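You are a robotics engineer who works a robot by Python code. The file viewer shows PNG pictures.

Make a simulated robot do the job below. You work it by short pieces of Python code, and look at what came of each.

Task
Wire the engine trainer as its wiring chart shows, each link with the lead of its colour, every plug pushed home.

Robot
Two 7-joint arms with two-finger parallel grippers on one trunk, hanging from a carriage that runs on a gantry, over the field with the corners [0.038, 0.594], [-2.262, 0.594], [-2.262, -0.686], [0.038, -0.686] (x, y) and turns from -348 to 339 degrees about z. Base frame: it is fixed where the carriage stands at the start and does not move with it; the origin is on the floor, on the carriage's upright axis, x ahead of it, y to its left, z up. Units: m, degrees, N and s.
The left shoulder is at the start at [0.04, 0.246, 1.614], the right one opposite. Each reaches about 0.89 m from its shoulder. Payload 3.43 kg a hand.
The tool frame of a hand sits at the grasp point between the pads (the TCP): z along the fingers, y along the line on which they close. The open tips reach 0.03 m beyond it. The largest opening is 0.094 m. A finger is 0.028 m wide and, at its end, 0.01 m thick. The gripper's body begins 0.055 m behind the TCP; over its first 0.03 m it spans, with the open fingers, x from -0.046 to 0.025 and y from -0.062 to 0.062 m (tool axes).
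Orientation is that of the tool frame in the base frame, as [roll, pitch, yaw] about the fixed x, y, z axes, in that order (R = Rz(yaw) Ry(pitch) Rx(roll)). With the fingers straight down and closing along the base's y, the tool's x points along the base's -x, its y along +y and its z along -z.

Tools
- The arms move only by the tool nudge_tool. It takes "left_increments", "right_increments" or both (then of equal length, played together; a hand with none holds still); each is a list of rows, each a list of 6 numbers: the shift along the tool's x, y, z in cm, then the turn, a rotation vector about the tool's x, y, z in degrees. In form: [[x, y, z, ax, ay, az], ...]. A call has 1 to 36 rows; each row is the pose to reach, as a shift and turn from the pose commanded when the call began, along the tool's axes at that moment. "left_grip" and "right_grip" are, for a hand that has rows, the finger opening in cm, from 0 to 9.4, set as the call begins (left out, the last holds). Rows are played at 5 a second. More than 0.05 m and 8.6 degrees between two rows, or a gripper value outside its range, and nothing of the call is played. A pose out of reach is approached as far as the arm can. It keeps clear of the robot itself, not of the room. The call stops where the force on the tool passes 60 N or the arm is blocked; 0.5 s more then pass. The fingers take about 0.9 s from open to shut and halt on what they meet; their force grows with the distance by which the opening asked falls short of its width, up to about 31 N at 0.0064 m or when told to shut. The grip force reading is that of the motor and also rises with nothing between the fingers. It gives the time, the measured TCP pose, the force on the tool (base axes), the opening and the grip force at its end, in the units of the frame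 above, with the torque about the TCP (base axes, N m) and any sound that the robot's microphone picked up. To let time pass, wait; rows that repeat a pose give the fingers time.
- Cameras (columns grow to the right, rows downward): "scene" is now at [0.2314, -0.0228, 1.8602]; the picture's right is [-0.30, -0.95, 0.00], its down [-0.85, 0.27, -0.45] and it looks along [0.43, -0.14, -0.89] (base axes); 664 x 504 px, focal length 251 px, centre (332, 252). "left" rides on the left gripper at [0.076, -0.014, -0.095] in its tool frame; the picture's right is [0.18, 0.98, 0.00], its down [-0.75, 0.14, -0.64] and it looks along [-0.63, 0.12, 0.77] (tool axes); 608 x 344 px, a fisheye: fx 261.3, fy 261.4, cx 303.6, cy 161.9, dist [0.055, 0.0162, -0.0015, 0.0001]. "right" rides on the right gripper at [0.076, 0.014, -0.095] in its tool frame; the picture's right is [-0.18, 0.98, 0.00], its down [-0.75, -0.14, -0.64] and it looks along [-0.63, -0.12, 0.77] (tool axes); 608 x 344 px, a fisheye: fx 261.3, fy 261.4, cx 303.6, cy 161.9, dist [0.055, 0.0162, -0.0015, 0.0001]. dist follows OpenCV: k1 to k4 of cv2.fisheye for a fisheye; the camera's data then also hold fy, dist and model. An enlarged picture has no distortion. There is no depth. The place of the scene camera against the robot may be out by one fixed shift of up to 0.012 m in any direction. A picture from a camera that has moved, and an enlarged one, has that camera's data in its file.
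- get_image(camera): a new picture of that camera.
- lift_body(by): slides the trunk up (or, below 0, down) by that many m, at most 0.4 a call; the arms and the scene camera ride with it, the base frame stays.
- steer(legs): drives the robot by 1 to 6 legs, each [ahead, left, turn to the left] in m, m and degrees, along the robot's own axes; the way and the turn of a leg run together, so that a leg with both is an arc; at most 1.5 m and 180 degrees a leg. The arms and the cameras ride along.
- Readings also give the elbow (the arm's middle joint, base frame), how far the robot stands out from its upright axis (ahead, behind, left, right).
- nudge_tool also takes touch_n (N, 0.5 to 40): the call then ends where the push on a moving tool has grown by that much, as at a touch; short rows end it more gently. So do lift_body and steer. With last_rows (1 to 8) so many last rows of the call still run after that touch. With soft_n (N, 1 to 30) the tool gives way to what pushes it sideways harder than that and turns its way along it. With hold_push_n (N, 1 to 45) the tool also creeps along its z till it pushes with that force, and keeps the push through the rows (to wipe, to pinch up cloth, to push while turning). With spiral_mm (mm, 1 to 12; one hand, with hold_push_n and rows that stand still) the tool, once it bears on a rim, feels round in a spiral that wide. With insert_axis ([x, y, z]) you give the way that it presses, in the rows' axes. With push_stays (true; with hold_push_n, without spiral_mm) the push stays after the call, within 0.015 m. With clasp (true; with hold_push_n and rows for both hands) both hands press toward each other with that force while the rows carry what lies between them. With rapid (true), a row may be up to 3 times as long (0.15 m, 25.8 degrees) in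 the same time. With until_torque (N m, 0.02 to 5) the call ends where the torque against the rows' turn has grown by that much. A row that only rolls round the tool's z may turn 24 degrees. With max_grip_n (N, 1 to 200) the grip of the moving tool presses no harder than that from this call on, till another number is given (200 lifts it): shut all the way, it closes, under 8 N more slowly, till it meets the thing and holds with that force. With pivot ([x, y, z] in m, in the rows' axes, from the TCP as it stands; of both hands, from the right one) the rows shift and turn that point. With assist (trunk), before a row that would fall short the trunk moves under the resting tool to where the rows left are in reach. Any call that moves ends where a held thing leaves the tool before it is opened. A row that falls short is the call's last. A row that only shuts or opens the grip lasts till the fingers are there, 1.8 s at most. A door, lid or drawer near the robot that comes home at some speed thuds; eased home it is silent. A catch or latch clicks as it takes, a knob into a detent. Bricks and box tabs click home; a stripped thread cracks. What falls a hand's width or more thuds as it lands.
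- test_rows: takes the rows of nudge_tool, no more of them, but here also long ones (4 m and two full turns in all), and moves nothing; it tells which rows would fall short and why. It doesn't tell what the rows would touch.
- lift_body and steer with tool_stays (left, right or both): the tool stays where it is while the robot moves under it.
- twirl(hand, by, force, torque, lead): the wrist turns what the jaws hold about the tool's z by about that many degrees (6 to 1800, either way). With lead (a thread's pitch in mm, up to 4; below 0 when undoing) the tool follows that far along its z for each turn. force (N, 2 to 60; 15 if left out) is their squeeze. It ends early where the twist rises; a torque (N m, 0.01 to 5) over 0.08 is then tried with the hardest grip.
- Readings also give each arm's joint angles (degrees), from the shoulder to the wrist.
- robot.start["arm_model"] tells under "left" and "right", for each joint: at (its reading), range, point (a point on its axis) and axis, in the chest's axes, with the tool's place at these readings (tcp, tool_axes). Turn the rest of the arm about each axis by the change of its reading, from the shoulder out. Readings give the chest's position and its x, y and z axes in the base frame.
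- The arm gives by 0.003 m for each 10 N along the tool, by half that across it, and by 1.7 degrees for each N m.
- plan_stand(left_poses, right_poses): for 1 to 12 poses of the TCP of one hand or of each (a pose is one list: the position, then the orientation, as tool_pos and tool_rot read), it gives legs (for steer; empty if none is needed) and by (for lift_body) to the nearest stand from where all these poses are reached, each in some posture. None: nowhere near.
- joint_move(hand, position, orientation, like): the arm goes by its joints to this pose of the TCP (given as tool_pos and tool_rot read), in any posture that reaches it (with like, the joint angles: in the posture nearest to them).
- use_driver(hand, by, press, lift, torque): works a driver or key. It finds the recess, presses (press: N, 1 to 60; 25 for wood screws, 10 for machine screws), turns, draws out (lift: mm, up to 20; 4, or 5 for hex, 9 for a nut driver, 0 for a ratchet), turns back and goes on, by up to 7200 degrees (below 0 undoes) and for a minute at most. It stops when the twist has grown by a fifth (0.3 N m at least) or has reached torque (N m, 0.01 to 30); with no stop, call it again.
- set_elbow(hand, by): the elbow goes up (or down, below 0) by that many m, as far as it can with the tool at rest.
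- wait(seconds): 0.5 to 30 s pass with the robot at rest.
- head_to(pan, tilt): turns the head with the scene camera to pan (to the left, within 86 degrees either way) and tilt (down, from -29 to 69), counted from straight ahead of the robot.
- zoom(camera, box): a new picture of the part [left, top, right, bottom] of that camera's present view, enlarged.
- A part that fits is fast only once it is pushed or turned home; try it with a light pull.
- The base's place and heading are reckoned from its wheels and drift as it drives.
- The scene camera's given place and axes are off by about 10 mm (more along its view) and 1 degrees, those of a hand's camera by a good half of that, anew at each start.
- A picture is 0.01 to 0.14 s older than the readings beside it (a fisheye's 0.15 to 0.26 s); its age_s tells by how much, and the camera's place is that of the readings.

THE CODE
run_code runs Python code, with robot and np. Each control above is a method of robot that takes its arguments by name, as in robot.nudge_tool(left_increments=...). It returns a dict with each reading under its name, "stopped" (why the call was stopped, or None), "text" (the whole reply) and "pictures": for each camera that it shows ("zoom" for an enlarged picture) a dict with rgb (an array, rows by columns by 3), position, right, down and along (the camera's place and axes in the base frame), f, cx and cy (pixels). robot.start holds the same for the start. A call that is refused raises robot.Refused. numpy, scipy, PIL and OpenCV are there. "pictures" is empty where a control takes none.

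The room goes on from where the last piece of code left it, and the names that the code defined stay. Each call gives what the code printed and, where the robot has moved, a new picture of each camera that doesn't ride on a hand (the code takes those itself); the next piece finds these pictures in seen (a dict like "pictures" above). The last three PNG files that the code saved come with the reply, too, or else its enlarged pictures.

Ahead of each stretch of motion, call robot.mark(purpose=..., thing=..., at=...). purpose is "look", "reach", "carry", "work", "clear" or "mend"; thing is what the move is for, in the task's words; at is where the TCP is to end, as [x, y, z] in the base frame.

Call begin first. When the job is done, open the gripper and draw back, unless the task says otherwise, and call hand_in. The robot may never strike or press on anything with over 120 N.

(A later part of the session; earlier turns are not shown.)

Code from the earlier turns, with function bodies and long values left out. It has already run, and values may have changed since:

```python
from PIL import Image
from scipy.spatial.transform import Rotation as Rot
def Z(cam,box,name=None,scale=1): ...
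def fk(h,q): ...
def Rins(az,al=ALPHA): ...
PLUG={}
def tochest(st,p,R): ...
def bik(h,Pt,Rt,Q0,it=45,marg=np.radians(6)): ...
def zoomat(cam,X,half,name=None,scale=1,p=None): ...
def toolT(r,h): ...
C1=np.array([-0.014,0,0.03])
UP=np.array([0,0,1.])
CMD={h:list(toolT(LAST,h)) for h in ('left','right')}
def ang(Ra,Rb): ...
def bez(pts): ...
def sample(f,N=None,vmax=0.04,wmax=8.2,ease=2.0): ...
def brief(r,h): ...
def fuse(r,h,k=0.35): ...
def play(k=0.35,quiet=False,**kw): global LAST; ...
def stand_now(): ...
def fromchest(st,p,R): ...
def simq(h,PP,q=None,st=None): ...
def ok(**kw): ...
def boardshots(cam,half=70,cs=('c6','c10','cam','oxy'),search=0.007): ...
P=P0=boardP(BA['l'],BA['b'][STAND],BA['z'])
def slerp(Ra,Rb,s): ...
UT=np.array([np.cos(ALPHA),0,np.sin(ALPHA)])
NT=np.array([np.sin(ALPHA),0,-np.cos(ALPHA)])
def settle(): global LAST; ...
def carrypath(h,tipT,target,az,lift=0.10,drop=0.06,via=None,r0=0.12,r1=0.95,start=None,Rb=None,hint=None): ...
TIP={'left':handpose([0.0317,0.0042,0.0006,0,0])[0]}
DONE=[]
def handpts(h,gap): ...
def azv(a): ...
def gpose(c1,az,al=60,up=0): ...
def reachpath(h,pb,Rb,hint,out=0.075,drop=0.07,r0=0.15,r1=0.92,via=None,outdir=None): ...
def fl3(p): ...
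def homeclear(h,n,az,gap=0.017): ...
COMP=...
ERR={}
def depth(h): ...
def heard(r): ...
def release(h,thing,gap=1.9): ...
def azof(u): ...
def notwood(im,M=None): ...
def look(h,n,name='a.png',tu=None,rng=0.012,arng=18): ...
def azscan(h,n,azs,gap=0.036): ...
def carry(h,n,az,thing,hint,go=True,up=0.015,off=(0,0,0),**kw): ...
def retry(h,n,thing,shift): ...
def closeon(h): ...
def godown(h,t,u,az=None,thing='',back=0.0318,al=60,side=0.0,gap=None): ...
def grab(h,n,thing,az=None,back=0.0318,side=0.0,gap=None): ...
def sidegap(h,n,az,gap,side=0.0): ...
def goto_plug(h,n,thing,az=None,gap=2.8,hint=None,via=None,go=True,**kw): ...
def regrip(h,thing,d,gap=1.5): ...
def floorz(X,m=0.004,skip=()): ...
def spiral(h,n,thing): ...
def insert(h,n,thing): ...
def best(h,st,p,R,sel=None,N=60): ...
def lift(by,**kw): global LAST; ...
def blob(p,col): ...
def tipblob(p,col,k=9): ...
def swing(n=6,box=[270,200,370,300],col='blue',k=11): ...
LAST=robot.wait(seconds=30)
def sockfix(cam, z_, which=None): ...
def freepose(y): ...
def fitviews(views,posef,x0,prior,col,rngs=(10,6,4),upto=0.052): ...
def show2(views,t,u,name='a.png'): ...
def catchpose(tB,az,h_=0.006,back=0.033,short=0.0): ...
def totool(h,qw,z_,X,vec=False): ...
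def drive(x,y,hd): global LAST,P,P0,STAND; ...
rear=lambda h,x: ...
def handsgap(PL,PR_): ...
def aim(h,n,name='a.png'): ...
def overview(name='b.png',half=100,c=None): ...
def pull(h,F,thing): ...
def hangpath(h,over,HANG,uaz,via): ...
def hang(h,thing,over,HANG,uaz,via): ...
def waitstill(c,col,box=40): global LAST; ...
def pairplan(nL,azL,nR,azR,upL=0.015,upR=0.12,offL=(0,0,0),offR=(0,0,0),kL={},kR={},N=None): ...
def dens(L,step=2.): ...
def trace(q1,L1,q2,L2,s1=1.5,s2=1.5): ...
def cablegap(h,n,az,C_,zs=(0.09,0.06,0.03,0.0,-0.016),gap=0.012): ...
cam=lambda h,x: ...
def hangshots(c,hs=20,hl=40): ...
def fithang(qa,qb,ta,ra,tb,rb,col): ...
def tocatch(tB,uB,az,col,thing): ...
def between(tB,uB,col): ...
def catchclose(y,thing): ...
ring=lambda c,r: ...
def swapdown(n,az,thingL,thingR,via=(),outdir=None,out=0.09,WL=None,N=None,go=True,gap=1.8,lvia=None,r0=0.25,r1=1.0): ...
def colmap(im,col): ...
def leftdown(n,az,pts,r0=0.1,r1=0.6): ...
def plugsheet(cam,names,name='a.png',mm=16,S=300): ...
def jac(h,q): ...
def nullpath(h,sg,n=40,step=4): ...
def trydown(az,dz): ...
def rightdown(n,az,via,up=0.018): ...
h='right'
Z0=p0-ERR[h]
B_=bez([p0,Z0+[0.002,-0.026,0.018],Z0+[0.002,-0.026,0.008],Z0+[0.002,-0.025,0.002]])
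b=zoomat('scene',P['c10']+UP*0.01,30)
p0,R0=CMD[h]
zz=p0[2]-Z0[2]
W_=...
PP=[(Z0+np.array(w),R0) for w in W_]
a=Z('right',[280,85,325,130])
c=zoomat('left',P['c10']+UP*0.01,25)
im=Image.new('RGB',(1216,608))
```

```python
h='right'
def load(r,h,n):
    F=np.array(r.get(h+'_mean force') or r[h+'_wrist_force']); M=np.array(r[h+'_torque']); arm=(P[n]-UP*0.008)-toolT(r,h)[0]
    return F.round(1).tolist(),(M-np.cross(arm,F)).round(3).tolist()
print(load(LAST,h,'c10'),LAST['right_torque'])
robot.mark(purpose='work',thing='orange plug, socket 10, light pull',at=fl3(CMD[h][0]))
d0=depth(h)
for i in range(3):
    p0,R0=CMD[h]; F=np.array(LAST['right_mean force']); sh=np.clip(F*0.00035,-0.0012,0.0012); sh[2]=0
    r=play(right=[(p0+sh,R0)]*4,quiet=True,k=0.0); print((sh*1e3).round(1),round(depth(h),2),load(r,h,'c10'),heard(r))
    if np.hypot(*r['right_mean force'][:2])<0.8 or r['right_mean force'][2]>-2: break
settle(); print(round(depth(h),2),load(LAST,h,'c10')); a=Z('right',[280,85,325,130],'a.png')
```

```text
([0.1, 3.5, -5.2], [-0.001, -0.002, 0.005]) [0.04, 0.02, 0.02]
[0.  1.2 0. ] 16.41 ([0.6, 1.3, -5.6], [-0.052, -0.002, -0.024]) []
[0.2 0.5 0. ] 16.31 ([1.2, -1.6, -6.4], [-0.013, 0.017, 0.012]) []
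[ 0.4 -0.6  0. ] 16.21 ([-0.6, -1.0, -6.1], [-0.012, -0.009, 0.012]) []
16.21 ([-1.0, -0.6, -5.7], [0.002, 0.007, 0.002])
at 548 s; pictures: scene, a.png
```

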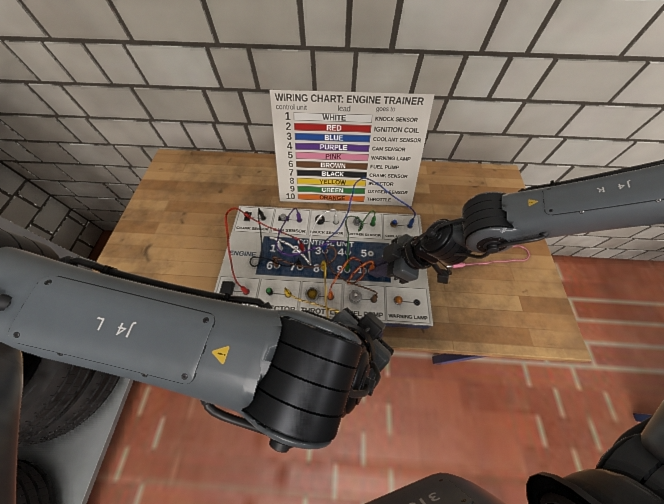

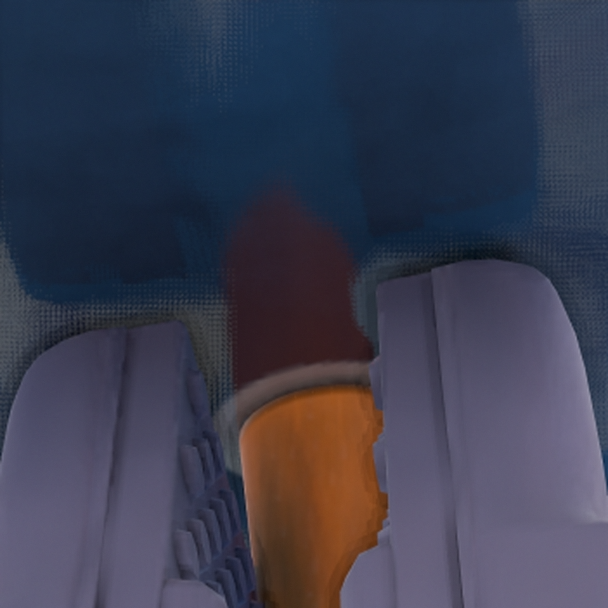

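```python
h='right'; p0,R0=CMD[h]
robot.mark(purpose='work',thing='orange plug, socket 10',at=fl3(p0))
r=play(right=[(p0-UP*z,R0) for z in (0.004,0.008,0.008,0.008,0.005,0.004)],quiet=True,k=1.0); print(round(depth(h),2),r['right_wrist_force'],heard(r))
settle(); a=Z('right',[280,85,325,130]); 
HOME10=CMD[h][0].copy(); print('home as read minus model',((HOME10-(P['c10']-UP*0.016-R0@TIP[h]))*1e3).round(1))
zS=zoomat('scene',P['thr']+[0.02,-0.04,0.04],50); im=Image.new('RGB',(1272,608)); im.paste(Image.fromarray(a['rgb']),(0,0)); im.paste(Image.fromarray(zS['rgb']),(608,0)); im.save('a.png')
zL=zoomat('left',P['thr']+[0.02,-0.03,0.04],130,'b.png',1.4)
print([(az,homeclear('right','thr',az,0.02)) for az in (235,250,265,280,295)],COMP['fuel'])
for az in (250,265,280):
    pb,Rb=catchpose(P['thr']-UP*0.016,az,h_=0.0055,back=0.0335); pa,Ra=CMD[h]
    B_=bez([pa,pa+UP*0.14,pb+UP*0.17+azv(az)*0.06,pb+UP*0.03+azv(az)*0.02,pb]); PP=sample(lambda s:(B_(s),slerp(Ra,Rb,s)))
    print(az,simq(h,PP)[[len(PP)//2,-1]].round().astype(int).tolist(),handsgap([CMD['left']]*len(PP),PP))
```

```text
16.61 [-1.1, -1.7, 1.1] []
home as read minus model [-0.9  1.6 -0.6]
[(235, (np.float64(3.1), 'thr plug')), (250, (np.float64(3.1), 'thr plug')), (265, (np.float64(3.1), 'thr plug')), (280, (np.float64(3.1), 'thr plug')), (295, (np.float64(3.1), 'thr plug'))] (0.016, 0.022)
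250 [[-46, 134, 39, 142, -32, -9, 121, 1], [-64, 145, 39, 135, -24, -24, 121, 12]] [93, 87, 86, 73, 40, 14, 3, 3, 3, 4]
265 [[-41, 132, 33, 139, -28, 0, 108, 0], [-64, 145, 38, 130, -20, -14, 105, 0]] [92, 88, 90, 68, 36, 20, 12, 9, 8]
280 [[-42, 132, 32, 134, -26, 6, 99, 0], [-63, 145, 36, 126, -17, -2, 90, 0]] [93, 89, 93, 76, 49, 35, 23, 24, 24]
at 550 s; pictures: scene, a.png, b.png
```

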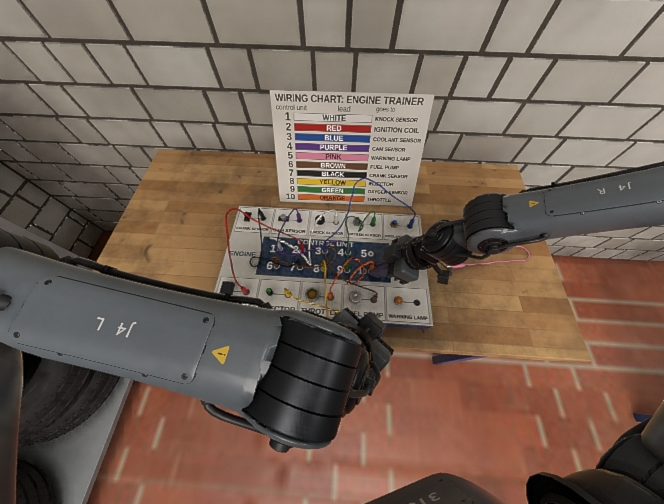

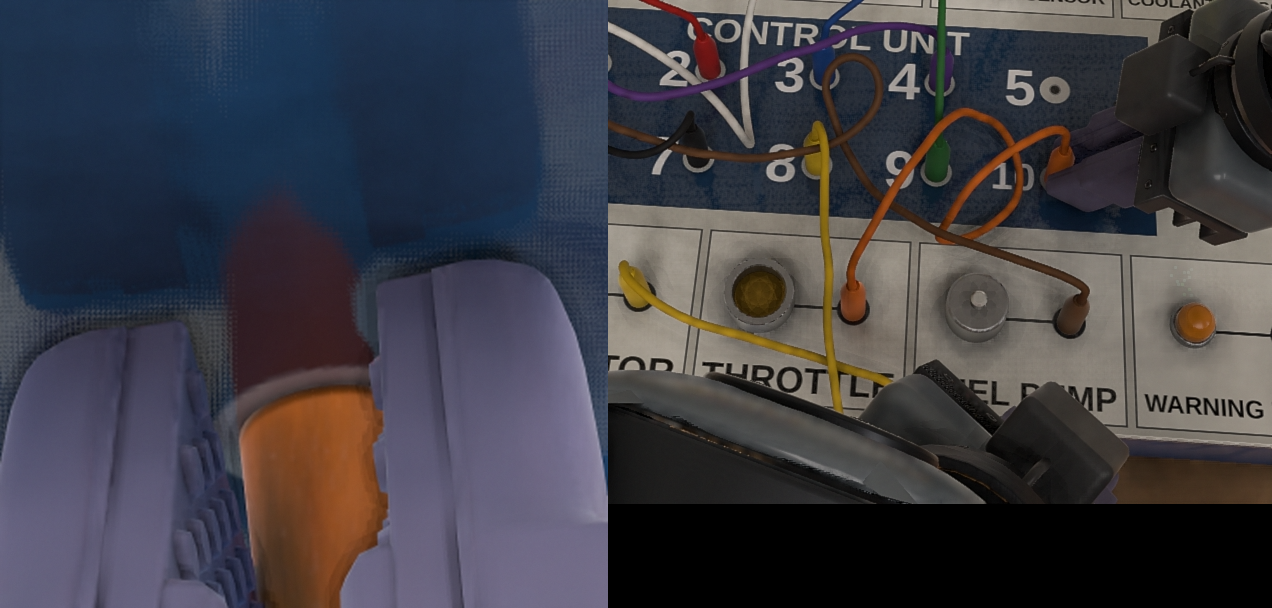

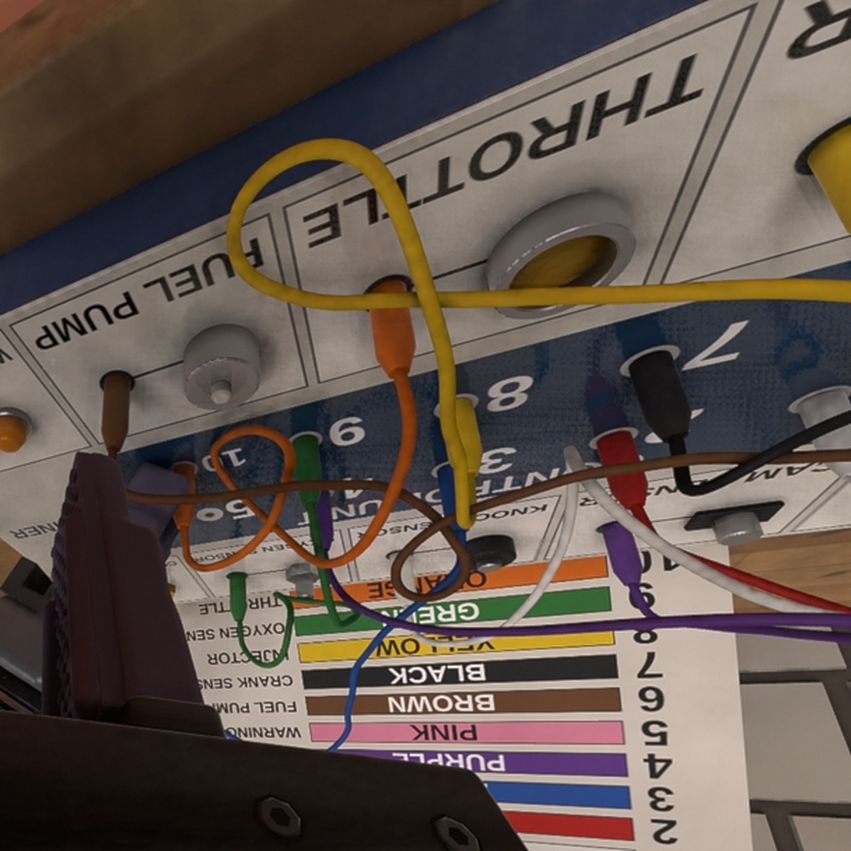

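```python
st=stand_now(); st2=(st[0],st[1],st[2],st[3]+0.14); save=[x.copy() for x in CMD['right']]
p1=save[0]+np.array([-0.003,-0.018,0.028]); q=np.radians(simq('right',[(p1,save[1])])[0][:7]); print(np.degrees(q).round())
CMD['right']=[p1+UP*0.14,save[1]]
for n in ('pink1','pink2'):
    t,u=PLUG[n]; pb,Rb=gpose(t-0.036*u+0.004*u,azof(u),60,0.045)
    for via,r0,r1 in (([(0.55,-0.93,1.10)],0.0,0.9),([(0.45,-0.80,1.25),(0.50,-0.95,1.2)],0.0,0.6)):
        f,ph=reachpath('right',pb,Rb,-170,via=via,outdir=(0,-1,0),out=0.02,r0=r0,r1=r1); PP=sample(f); Q=simq('right',PP,q=q,st=st2)
        print(n,len(PP),Q[::6].round().astype(int).tolist(),Q[-1].round(),Q[:,7].max().round(1))
    print(best('right',st2,pb,Rb))
CMD['right']=save
```

```text
[-48. 123.  23. 130. -23.  -1.  90.]
pink1 28 [[-48, 123, 22, 130, -23, -1, 88, 0], [-35, 114, 9, 128, -21, 11, 33, 0], [-20, 109, -12, 120, -16, 26, -24, 0], [-28, 110, -19, 107, -2, 43, -75, 0], [-64, 108, 0, 87, 20, 58, -117, 19]] [ -64.  106.   -2.   87.   20.   58. -128.   76.] 76.4
pink1 33 [[-48, 123, 22, 130, -23, -1, 88, 0], [-37, 116, 12, 130, -20, 9, 35, 0], [-17, 110, -6, 129, -19, 21, -17, 0], [-3, 116, -27, 127, -6, 35, -67, 0], [-4, 117, -39, 117, 9, 51, -116, 0], [-64, 100, 9, 87, 0, 60, -139, 42]] [ -64.  100.    8.   88.   -0.   59. -141.   76.] 76.0
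([63, 72, -120, 70, 0, 64, -141], 26)
pink2 27 [[-48, 123, 22, 130, -23, -1, 88, 0], [-35, 113, 8, 127, -21, 11, 31, 0], [-21, 110, -12, 119, -15, 28, -28, 0], [-36, 109, -12, 102, 0, 46, -79, 0], [-64, 109, 0, 84, 24, 59, -120, 62]] [ -64.  108.   -1.   85.   24.   58. -122.   96.] 96.1
pink2 33 [[-48, 123, 22, 130, -23, -1, 88, 0], [-37, 116, 12, 130, -20, 9, 35, 0], [-17, 110, -7, 129, -19, 21, -18, 0], [-3, 115, -27, 126, -6, 35, -67, 0], [-6, 116, -38, 115, 9, 52, -117, 0], [-64, 109, 0, 84, 25, 59, -120, 62]] [ -64.  109.   -1.   85.   25.   58. -122.   96.] 95.9
([63, 67, -122, 61, 9, 67, -131], 25)
at 550 s; pictures: none, as the robot has not moved
```

```python
save=[x.copy() for x in CMD['right']]; CMD['right']=[p1+UP*0.14,save[1]]
t,u=PLUG['pink1']; pb,Rb=gpose(t-0.036*u+0.004*u,azof(u),60,0.045)
for via in ([(0.40,-0.92,1.12),(0.40,-0.97,1.0)],[(0.40,-0.95,1.12),(0.36,-1.0,1.05),(0.45,-0.97,0.98)],[(0.45,-1.0,1.1),(0.45,-1.05,1.0)],[(0.5,-1.05,1.1),(0.5,-1.08,1.0)]):
  for r1 in (0.5,0.8):
    f,ph=reachpath('right',pb,Rb,-170,via=via,outdir=(0,-1,0),out=0.02,r0=0,r1=r1); PP=sample(f); Q=simq('right',PP,q=q,st=st2)
    print(via,r1,len(PP),Q[len(Q)*2//3].round().astype(int).tolist(),Q[-1].round().astype(int).tolist(),Q[:,7].max().round(1))
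ph_=pb+UP*0.10; qb_,e=bik('right',*[a[None] for a in tochest(st2,ph_,Rb)],np.radians([[55,85,-105,85,-5,60,-135]]),it=40,marg=np.radians(5)); qb_=qb_[0]; print(np.degrees(qb_).round(),e)
for s in np.linspace(0,1,11):
    p_,R_,pts,_=fk('right',q*(1-s)+qb_*s); pw,Rw=fromchest(st2,p_,R_); X=handpts('right',0.02)@Rw.T+pw
    print(pw.round(3),'low',X[:,2].min().round(3),'elbow',fromchest(st2,pts[3],R_)[0].round(2),handsgap([(CMD['left'][0]+UP*0.14,CMD['left'][1])],[(pw,Rw)]))
CMD['right']=save
```

```text
[(0.4, -0.92, 1.12), (0.4, -0.97, 1.0)] 0.5 32 [-16, 115, -34, 123, 8, 37, -100, 0] [-64, 101, 6, 88, 5, 58, -136, 73] 73.0
[(0.4, -0.92, 1.12), (0.4, -0.97, 1.0)] 0.8 29 [-10, 114, -48, 117, 6, 42, -90, 0] [-64, 99, 10, 88, -5, 59, -144, 76] 75.9
[(0.4, -0.95, 1.12), (0.36, -1.0, 1.05), (0.45, -0.97, 0.98)] 0.5 32 [-10, 118, -48, 122, 12, 43, -104, 0] [-64, 105, -1, 87, 16, 59, -131, 76] 75.5
[(0.4, -0.95, 1.12), (0.36, -1.0, 1.05), (0.45, -0.97, 0.98)] 0.8 29 [-6, 115, -58, 115, 9, 47, -95, 0] [39, 71, -79, 65, -40, 61, -170, 0] 0.1
[(0.45, -1.0, 1.1), (0.45, -1.05, 1.0)] 0.5 32 [-17, 115, -35, 117, 9, 43, -98, 0] [-64, 106, -3, 87, 21, 58, -127, 76] 76.4
[(0.45, -1.0, 1.1), (0.45, -1.05, 1.0)] 0.8 29 [-12, 112, -47, 108, 8, 50, -89, 0] [-64, 106, -3, 87, 21, 58, -127, 76] 76.4
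[(0.5, -1.05, 1.1), (0.5, -1.08, 1.0)] 0.5 32 [-18, 114, -33, 112, 9, 47, -97, 0] [-64, 105, 0, 87, 15, 59, -132, 75] 75.1
[(0.5, -1.05, 1.1), (0.5, -1.08, 1.0)] 0.8 29 [-15, 110, -42, 100, 7, 55, -88, 0] [-64, 105, 0, 87, 15, 59, -131, 75] 75.3
[  69.   85. -104.   84.  -35.   60. -157.] [1.67656222e-16]
[ 0.501 -0.729  1.092] low 1.059 elbow [ 0.42 -1.08  1.49] [97]
[ 0.544 -0.794  1.097] low 1.061 elbow [ 0.38 -1.11  1.5 ] [171]
[ 0.569 -0.855  1.102] low 1.064 elbow [ 0.35 -1.14  1.5 ] [238]
[ 0.58  -0.907  1.1  ] low 1.062 elbow [ 0.33 -1.16  1.49] [285]
[ 0.58  -0.946  1.092] low 1.054 elbow [ 0.31 -1.18  1.47] [317]
[ 0.575 -0.971  1.078] low 1.042 elbow [ 0.29 -1.19  1.45] [336]
[ 0.567 -0.981  1.062] low 1.024 elbow [ 0.29 -1.2   1.42] [338]
[ 0.56  -0.981  1.045] low 1.007 elbow [ 0.29 -1.2   1.4 ] [344]
[ 0.556 -0.974  1.031] low 0.994 elbow [ 0.3  -1.19  1.38] [346]
[ 0.555 -0.964  1.023] low 0.99 elbow [ 0.31 -1.19  1.36] [339]
[ 0.56  -0.956  1.022] low 0.995 elbow [ 0.33 -1.17  1.35] [336]
at 550 s; pictures: none, as the robot has not moved
```

```python
h='right'
def rpy(R): return [float(a) for a in Rot.from_matrix(R).as_euler('xyz',degrees=True)]
release(h,'orange plug, socket 10',1.9)
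p0,R0=CMD[h]; d=np.array([-0.003,-0.018,0.028]); robot.mark(purpose='clear',thing='orange plug, socket 10',at=fl3(p0+d+UP*0.14))
r=play(right=[(p0+d*s,R0) for s in (0.3,0.75,1)],quiet=True,k=0.5); print(r['right_wrist_force'],heard(r))
r=lift(0.14)
if not r['stopped']:
    t,u=PLUG['pink1']; pb,Rb=gpose(t-0.036*u+0.004*u,azof(u),60,0.045); ph_=pb+UP*0.08
    robot.mark(purpose='reach',thing='pink lead',at=fl3(pb))
    r=robot.joint_move(hand='right',position=[float(a) for a in ph_],orientation=rpy(Rb),like=[60,84,-110,84,-10,60,-142]); LAST=r
    CMD[h]=[ph_.copy(),Rb.copy()]; brief(r,h); print(((toolT(r,h)[0]-ph_)*1e3).round(1),ang(toolT(r,h)[1],Rb),heard(r)); fuse(r,h,0.6)
    if not r['stopped'] and np.linalg.norm(toolT(r,h)[0]-ph_)<0.01:
        pa,Ra=CMD[h]; PP=[(pa+(pb-pa)*s,slerp(Ra,Rb,s)) for s in (0.2,0.55,0.87,1)]
        r=play(right=PP,right_grip=2.8,k=0.75); settle(); look(h,'pink1')
    overview('b.png',100)
```

```text
released 0.0186 [0.9, -0.8, 1.7] []
[-0.1, -0.6, -0.6] []
left off [ 0.3 -1.  -1.2]
right off [ 0.7  0.1 -0.4]
stop None chest 1.3807 []
t 559.1 stop None right pos [0.5585, -0.9559, 1.0018] F [-1.2, 1.0, 0.0] gap 0.0186 0.1 q [72, 83, -111, 82, -28, 61, -154] chest z 1.3812
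[-1.2  0.4 -0.5] 0.397461145235705 []
t 560.3 stop None right pos [0.5595, -0.9563, 0.9223] F [-0.1, 0.5, -0.3] gap 0.0278 0.1 q [57, 73, -109, 70, -12, 64, -150] chest z 1.3812
  > right joints allow a turn about the tool's z of: [360.0, -60.0]
  off mm [-0.2  0.  -0. ] deg 0.21
pink1 [ 0.55   -0.9036  0.855 ] az 100.0 moved [-1.2  2.5  2.3] score 0.98 fit 2.22 38
at 561 s; pictures: scene, a.png, b.png
```

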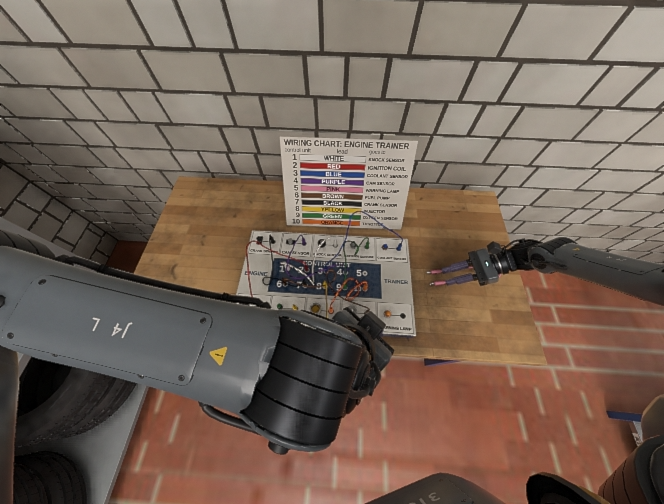

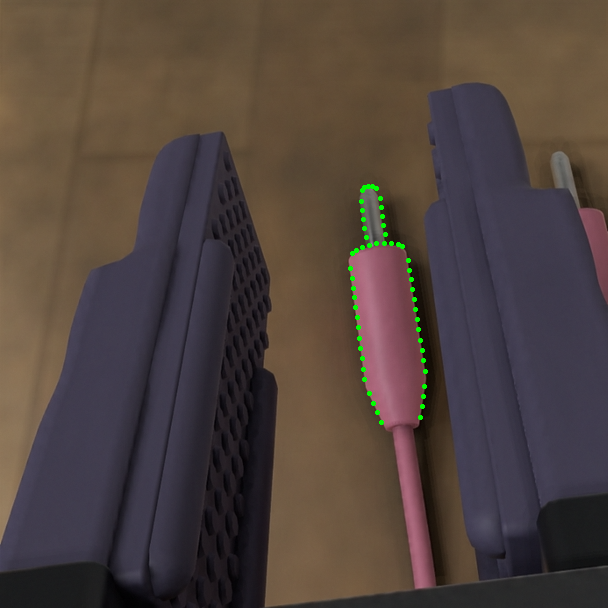

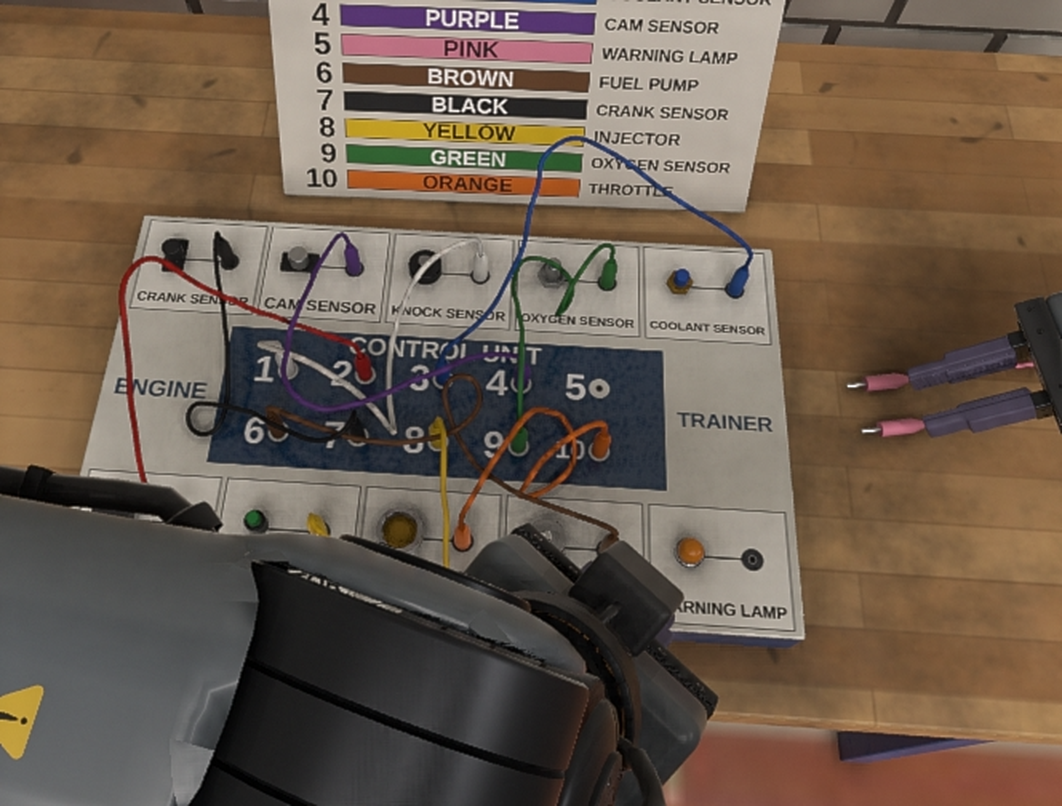

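```python
print(grab('right','pink1','pink lead, first plug'))
def chain(HANG,over,via,uaz,az):
    PP=hangpath('right',over,HANG,uaz,via); Q=simq('right',PP); q=np.radians(Q[-1][:7])
    f,ph=carrypath('right',TIP['right'],P['c5']-UP*0.02,az,hint=160,lift=-0.10,drop=0.2,r0=0.05,r1=0.7,start=PP[-1]); Q2=simq('right',sample(f),q=q)
    print(HANG,uaz,Q[-1].round().astype(int).tolist(),Q[:,3].max().round(),Q2[len(Q2)//2].round().astype(int).tolist(),Q2[-1].round().astype(int).tolist(),Q2[:,7].max().round(1),ok(right=PP))
for HANG in (np.array([0.47,-0.71,1.46]),np.array([0.50,-0.72,1.46])):
    for uaz in (100,85): chain(HANG,(0.59,-0.92),(0.52,-0.86),uaz,275)
print([(az,homeclear('right','c5',az)) for az in (255,270,285,300)])
```

```text
body clear 14
corner z 0.8498 touched True [-0.2, 1.1, -0.2]
gap 0.0099 31.6
in hand [32.6  4.5 -0.4] score 1.78
True
[[0.56, -0.95, 0.88], [0.56, -0.95, 0.92], [0.56, -0.95, 1.02], [0.57, -0.94, 1.14], [0.57, -0.93, 1.26], [0.57, -0.92, 1.37], [0.55, -0.87, 1.47], [0.5, -0.78, 1.48], [0.47, -0.72, 1.46]]
[ 0.47 -0.71  1.46] 100 [157, 77, -124, 124, -37, 48, -81, 0] 124.0 [140, 70, -131, 127, -44, 28, 18, 0] [91, 48, -138, 97, -16, 10, 64, 0] 0.0 True
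[[0.56, -0.95, 0.88], [0.56, -0.95, 0.92], [0.56, -0.95, 1.02], [0.57, -0.94, 1.14], [0.57, -0.93, 1.26], [0.57, -0.92, 1.37], [0.55, -0.87, 1.47], [0.5, -0.78, 1.48], [0.47, -0.72, 1.46]]
[ 0.47 -0.71  1.46] 85 [150, 81, -109, 131, -45, 34, -70, 0] 131.0 [133, 74, -120, 130, -49, 22, 20, 0] [88, 50, -132, 96, -21, 9, 62, 0] 0.0 True
[[0.56, -0.95, 0.88], [0.56, -0.95, 0.93], [0.56, -0.95, 1.03], [0.57, -0.94, 1.15], [0.57, -0.93, 1.27], [0.57, -0.91, 1.38], [0.55, -0.86, 1.48], [0.51, -0.77, 1.47], [0.5, -0.72, 1.46]]
[ 0.5  -0.72  1.46] 100 [155, 76, -124, 118, -38, 51, -86, 0] 118.0 [138, 70, -130, 124, -45, 30, 16, 0] [90, 48, -136, 97, -18, 9, 64, 0] 0.0 True
[[0.56, -0.95, 0.88], [0.56, -0.95, 0.93], [0.56, -0.95, 1.03], [0.57, -0.94, 1.15], [0.57, -0.93, 1.27], [0.57, -0.91, 1.38], [0.55, -0.86, 1.48], [0.51, -0.77, 1.47], [0.5, -0.72, 1.46]]
[ 0.5  -0.72  1.46] 85 [155, 80, -118, 126, -44, 36, -75, 0] 126.0 [138, 72, -127, 127, -46, 24, 18, 0] [90, 49, -135, 97, -18, 9, 63, 0] 0.0 True
[(255, (np.float64(19.0), 'c10 plug')), (270, (np.float64(21.1), 'c10 plug')), (285, (np.float64(25.1), 'c10 plug')), (300, (np.float64(25.1), 'cool plug'))]
at 566 s; pictures: scene, b.png
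```

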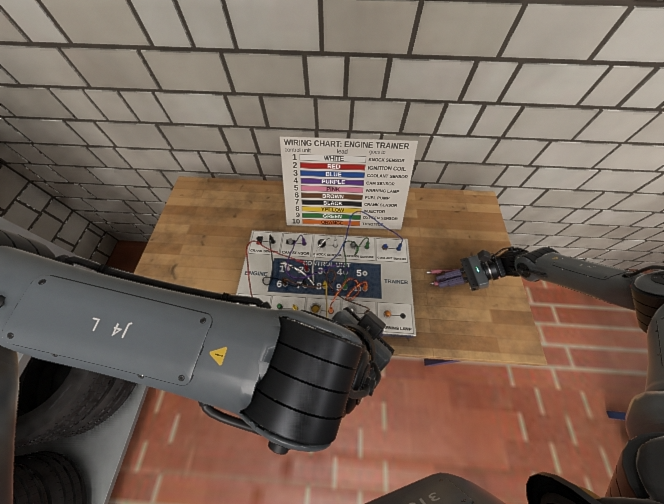

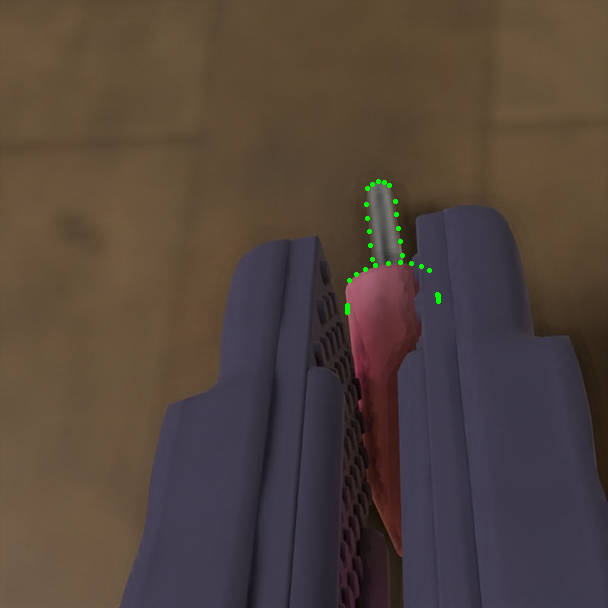

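```python
HANG=np.array([0.465,-0.71,1.46])
if hang('right','pink lead',(0.59,-0.92),HANG,100,(0.52,-0.86)):
    a=waitstill(np.array([0.474,-0.762,1.02]),'pink')
    a=zoomat('scene',np.array([0.474,-0.762,1.02]),20); b=zoomat('left',np.array([0.474,-0.762,1.02]),40)
    im=Image.new('RGB',(1272,608)); im.paste(Image.fromarray(a['rgb']),(0,0)); im.paste(Image.fromarray(b['rgb']),(664,0))
    boardshots('left',30,cs=('warn','c5','c10','fuel','c9','thr')); boardshots('scene',40,cs=('warn','c5','cam','oxy')); im.save('a.png')
    qa,qb=sockfix('scene',a),sockfix('left',b)
```

```text
[[0.56, -0.95, 0.88], [0.56, -0.95, 0.93], [0.56, -0.95, 1.02], [0.57, -0.94, 1.14], [0.57, -0.93, 1.26], [0.57, -0.92, 1.37], [0.55, -0.87, 1.47], [0.49, -0.78, 1.48], [0.47, -0.72, 1.46]]
27 (np.float64(0.0389), np.float64(0.05)) clear [4, 13, 28, 49, 76, 109, 148, 187, 225, 264, 303, 342, 380, 419, 458, 496, 534, 569, 581, 568, 567, 561, 555, 550, 546, 533, 533]
[[  91.   91. -104.   92.  -57.   57. -158.    0.]
 [ 168.   79. -134.   97.  -76.   67. -126.    0.]
 [ 158.   78. -124.  125.  -37.   48.  -80.    0.]] maxerr 7.7
in reach True
t 572.5 stop None right pos [0.4671, -0.7073, 1.4592] F [-0.4, -0.4, -0.9] gap 0.0099 31.1 q [144, 78, -108, 124, -41, 47, -82] chest z 1.3831
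  > right joints allow a turn about the tool's z of: [250.0, -90.0]
  off mm [ 2.1  2.7 -0.8] deg 0.26
579.8 0; 
left {'warn': [-1.6, -0.7]}
scene {'warn': [1.5, -1.4], 'c5': [1.7, -1.4]}
no fix for scene
no fix for left
at 580 s; pictures: scene, a.png
```

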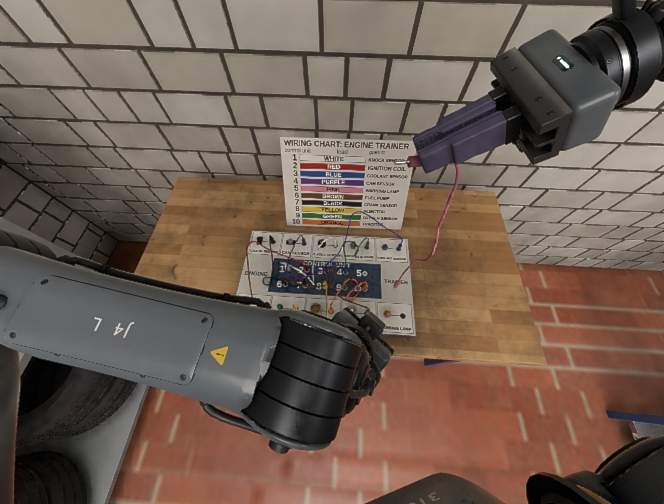

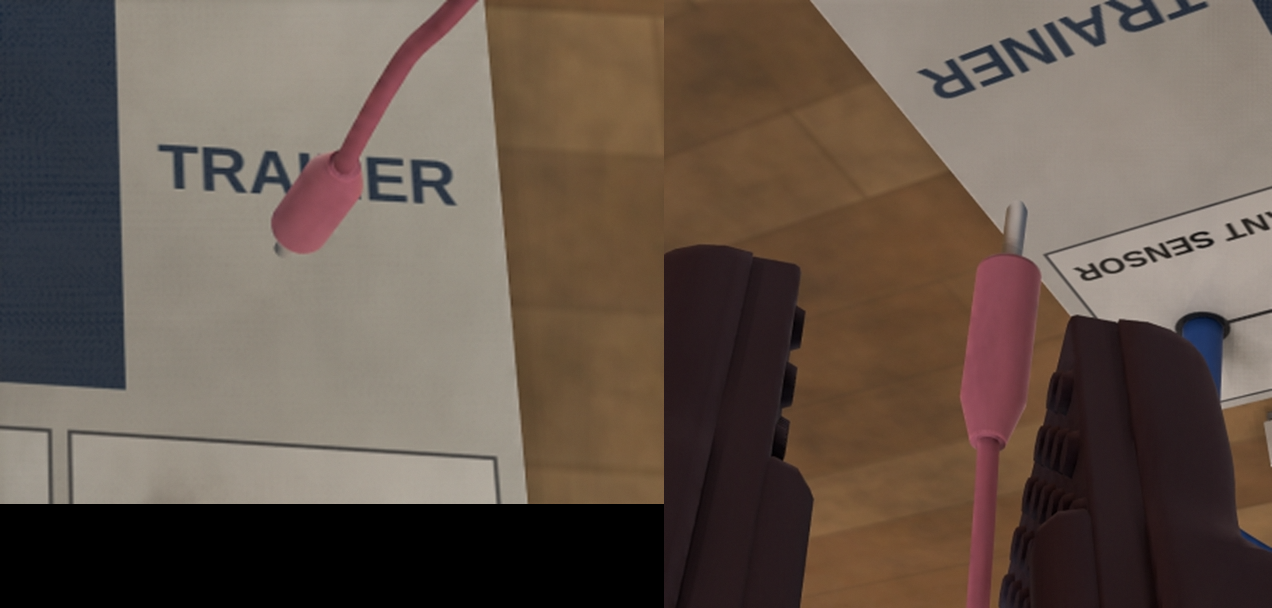

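```python
qa=dict(qa); qb=dict(qb); qa['position']=qa['position']-np.array([0.0016,-0.0014,0]); qb['position']=qb['position']-np.array([-0.0016,-0.0007,0])
tB,uB=fithang(qa,qb,(275,255),(343,162),(353,202),(324,440),'pink')
pc,Rc=catchpose(tB,142); pa,Ra=CMD['left']
for az in (145,152):
    R=Rins(az); ph_=P['warn']-UP*0.022-R@TIP['left']
    seq=[(pa*(1-s)+pc*s,slerp(Ra,Rc,s)) for s in np.linspace(0.125,1,8)]+[(pc*(1-s)+ph_*s,slerp(Rc,R,s)) for s in np.linspace(0.125,1,8)]
    print(az,ok(left=seq),simq('left',seq)[[7,-1]].round().astype(int).tolist(),homeclear('left','warn',az))
```

```text
[ 0.4794 -0.7548  0.9937] [0.0003 0.0003 0.0005 0.0005] 0.0494
[ 0.4805 -0.7559  0.9922] [-0.022  0.038 -0.999] 0.19
145 True [[87, -10, -106, 92, -52, -24, 127, 0], [73, -20, -118, 81, -41, -33, 126, 0]] (np.float64(5.3), 'warn')
152 True [[87, -10, -106, 92, -52, -24, 127, 0], [71, -21, -117, 80, -46, -37, 133, 0]] (np.float64(7.9), 'warn')
at 580 s; pictures: scene, a.png
```

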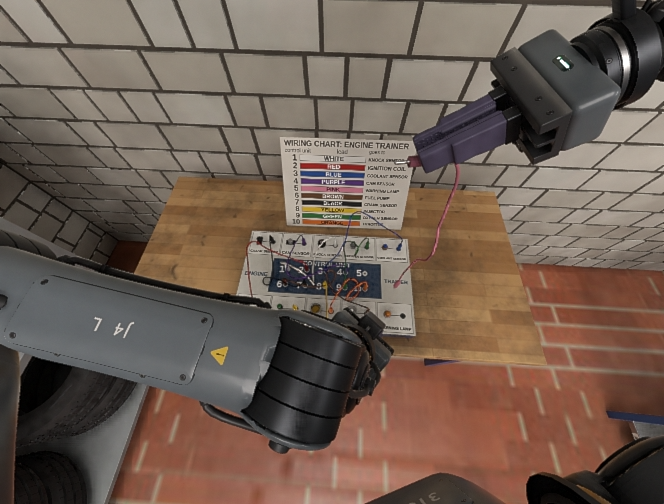

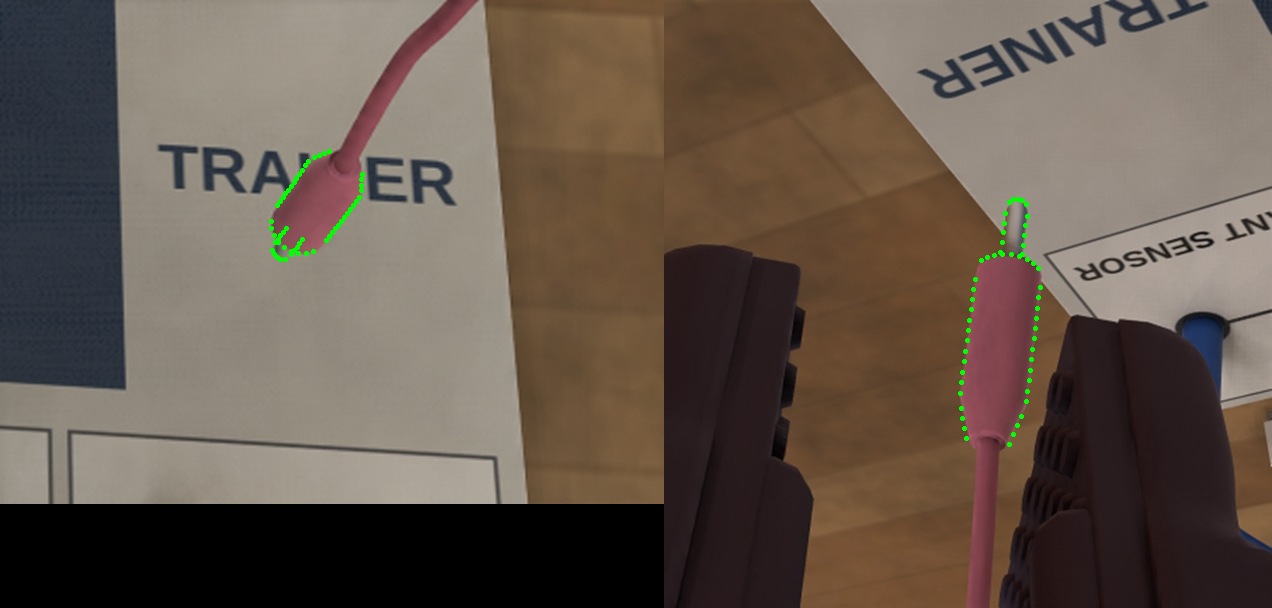

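```python
y=tocatch(tB,uB,142,'pink','pink lead, free plug')
print('by triangulation',((np.array([(tB-CMD['left'][0]-CMD['left'][1]@C1)@(CMD['left'][1]@v) for v in (UT,NT,np.array([0,1.,0]))]))*1e3).round(1))
```

```text
[[-147.0, 26.0], [-141.0, 24.0], [-130.0, 20.0], [-115.0, 15.0], [-97.0, 10.0], [-77.0, 5.0], [-53.0, 2.0], [-28.0, 0.0], [-9.0, 0.0], [2.0, 0.0], [6.0, 0.0]]
11 (np.float64(0.0306), np.float64(0.56)) clear [289, 279, 230, 201, 177, 123, 90, 106, 105, 113, 122]
[[  95.    3.  -98.  123.  -64.  -25.  146.    0.]
 [  87.   -6. -105.  100.  -53.  -27.  130.    0.]
 [  86.  -10. -105.   92.  -52.  -24.  127.    0.]] maxerr 0.0
in reach True
[168, 166, 165, 167, 173, 182, 190, 194, 194, 194, 194]
t 582.2 stop None left pos [0.4639, -0.7436, 1.0462] F [-0.2, -0.6, 0.7] gap 0.0316 0.0 q [86, -10, -104, 92, -53, -24, 127] chest z 1.3796
  > left joints allow a turn about the tool's z of: [320.0, -80.0]
  off mm [ 0.  -0.7  1.5] deg 0.2
between pads [34.9  6.  -0.4] 0.07
by triangulation [34.3  6.2  0.3]
at 583 s; pictures: scene, a.png
```

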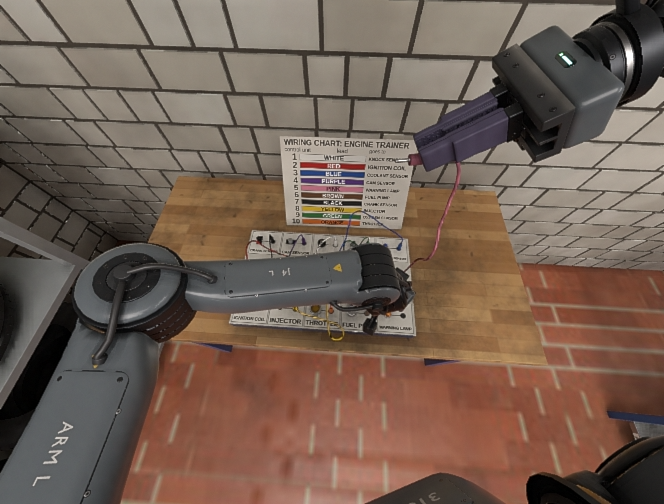

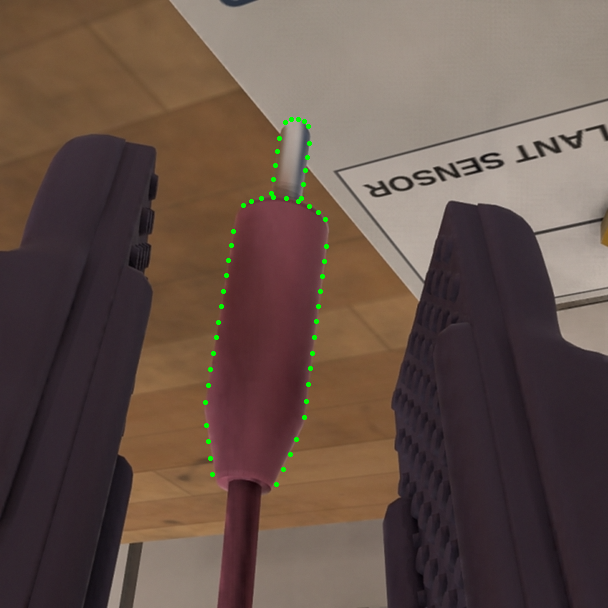

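```python
good=catchclose(np.array([0.0346,0.0061,0]),'pink lead, free plug'); print(good)
PL,PR_,o=pairplan('warn',150,'c5',278,upR=0.21,offR=(0.02,-0.01,0),kL=dict(lift=0.0,drop=0.13,r0=0.2,r1=0.9),kR=dict(lift=-0.08,drop=0.12,r1=0.95))
if good and o and min(handsgap(PL,PR_))>60:
    robot.mark(purpose='carry',thing='pink lead to warning lamp and socket 5',at=fl3(PL[-1][0]))
    r=play(left=PL,right=PR_); settle(); print(aim('left','warn'))
```

```text
0.01 30.8 [-0.1, -1.1, 0.4]
in hand [34.6  6.1  0.6] score 0.81
True
roll -7 181 N 26
26 (np.float64(0.0064), np.float64(0.83)) clear [123, 124, 126, 119, 120, 121, 120, 118, 106, 102, 97, 101, 104, 98, 92, 86, 80, 74, 67, 61, 55, 48, 43, 39, 36, 36]
[[  85.  -15. -104.   93.  -58.  -28.  138.    0.]
 [  80.  -20. -109.   89.  -55.  -34.  141.    0.]
 [  77.  -21. -114.   85.  -50.  -35.  137.    0.]] maxerr 0.0
in reach True
26 (np.float64(0.0215), np.float64(7.96)) clear [524, 518, 502, 489, 476, 438, 425, 413, 401, 396, 382, 380, 370, 361, 352, 366, 355, 344, 332, 320, 307, 293, 277, 258, 237, 229]
[[ 137.   77. -114.  124.  -49.   41.  -36.    0.]
 [ 128.   69. -117.  116.  -54.   33.   23.    0.]
 [ 113.   61. -120.  109.  -51.   22.   65.    0.]] maxerr 0.0
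in reach True
rears [386, 371, 356, 343, 332, 323, 317, 312, 308, 306, 305, 305, 305, 305, 306, 306, 306, 305, 305, 303, 301, 298, 292, 283, 270, 265]
hands [183, 169, 155, 142, 133, 126, 122, 121, 121, 122, 125, 127, 130, 134, 137, 141, 145, 149, 153, 157, 157, 158, 159, 155, 149, 147]
both True
t 589.5 stop None left pos [0.4162, -0.7924, 0.9597] F [0.0, -0.3, 0.3] gap 0.01 31.3 q [69, -17, -107, 85, -53, -41, 129] chest z 1.3794
  > left joints allow a turn about the tool's z of: [310.0, -120.0]
  > right joints allow a turn about the tool's z of: [110.0, -240.0]
  off mm [ 1.3 -0.1  1.7] deg 0.35
t 589.5 stop None right pos [0.5844, -0.7227, 1.1519] F [0.8, 0.1, 0.1] gap 0.0099 31.0 q [112, 62, -118, 109, -52, 22, 65] chest z 1.3794
  > left joints allow a turn about the tool's z of: [310.0, -120.0]
  > right joints allow a turn about the tool's z of: [110.0, -240.0]
  off mm [ 0.4 -0.1  0.9] deg 0.17
in hand [34.7  6.1  0.4] score 1.37
seen ['warn', 'c5'] pose fix [ 0.7 -0.2 -0.5] [-0.01  0.02 -0.02] 0.15 tip-socket [ 1.2 -0.7 15.1]
True
at 590 s; pictures: scene, b.png, a.png
```

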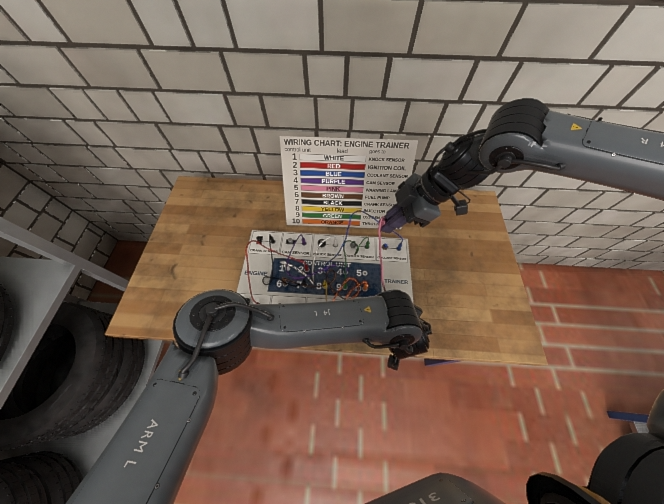

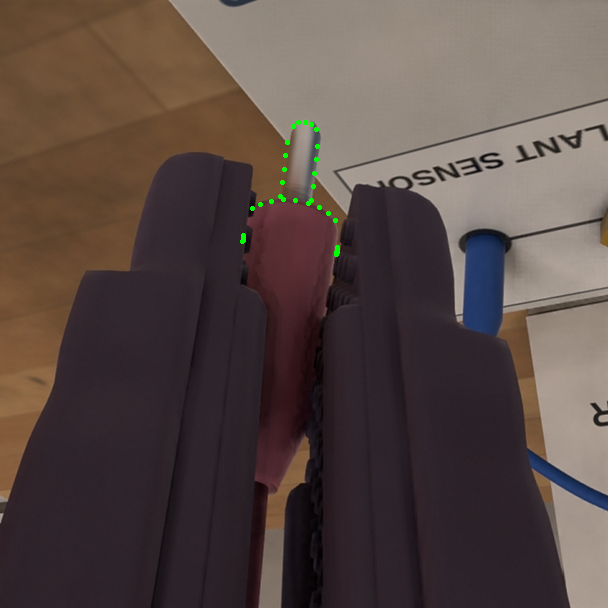

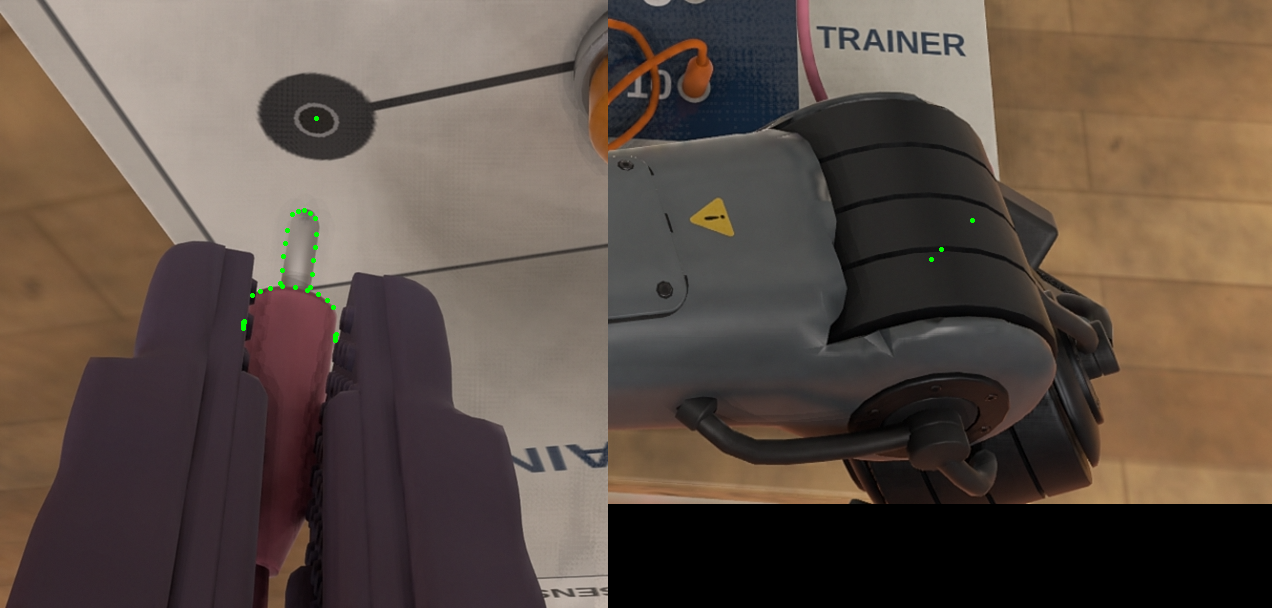

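```python
print(insert('left','warn','pink plug, warning lamp socket')); settle(); print(round(depth('left'),2),load(LAST,'left','warn')); Z('left',[275,75,320,120],'b.png');
```

```text
fed 9.0 stop False F [-2.6, 0.4, 2.1]
pressed 16.5 F [-4.1, 4.0, 17.6] ['heard: snap'] None
pulled: depth 14.9 F [0.1, 1.2, -5.8] []
True
14.92 ([0.4, 0.4, -5.9], [-0.027, -0.061, 0.027])
at 595 s; pictures: scene, a.png, b.png
```

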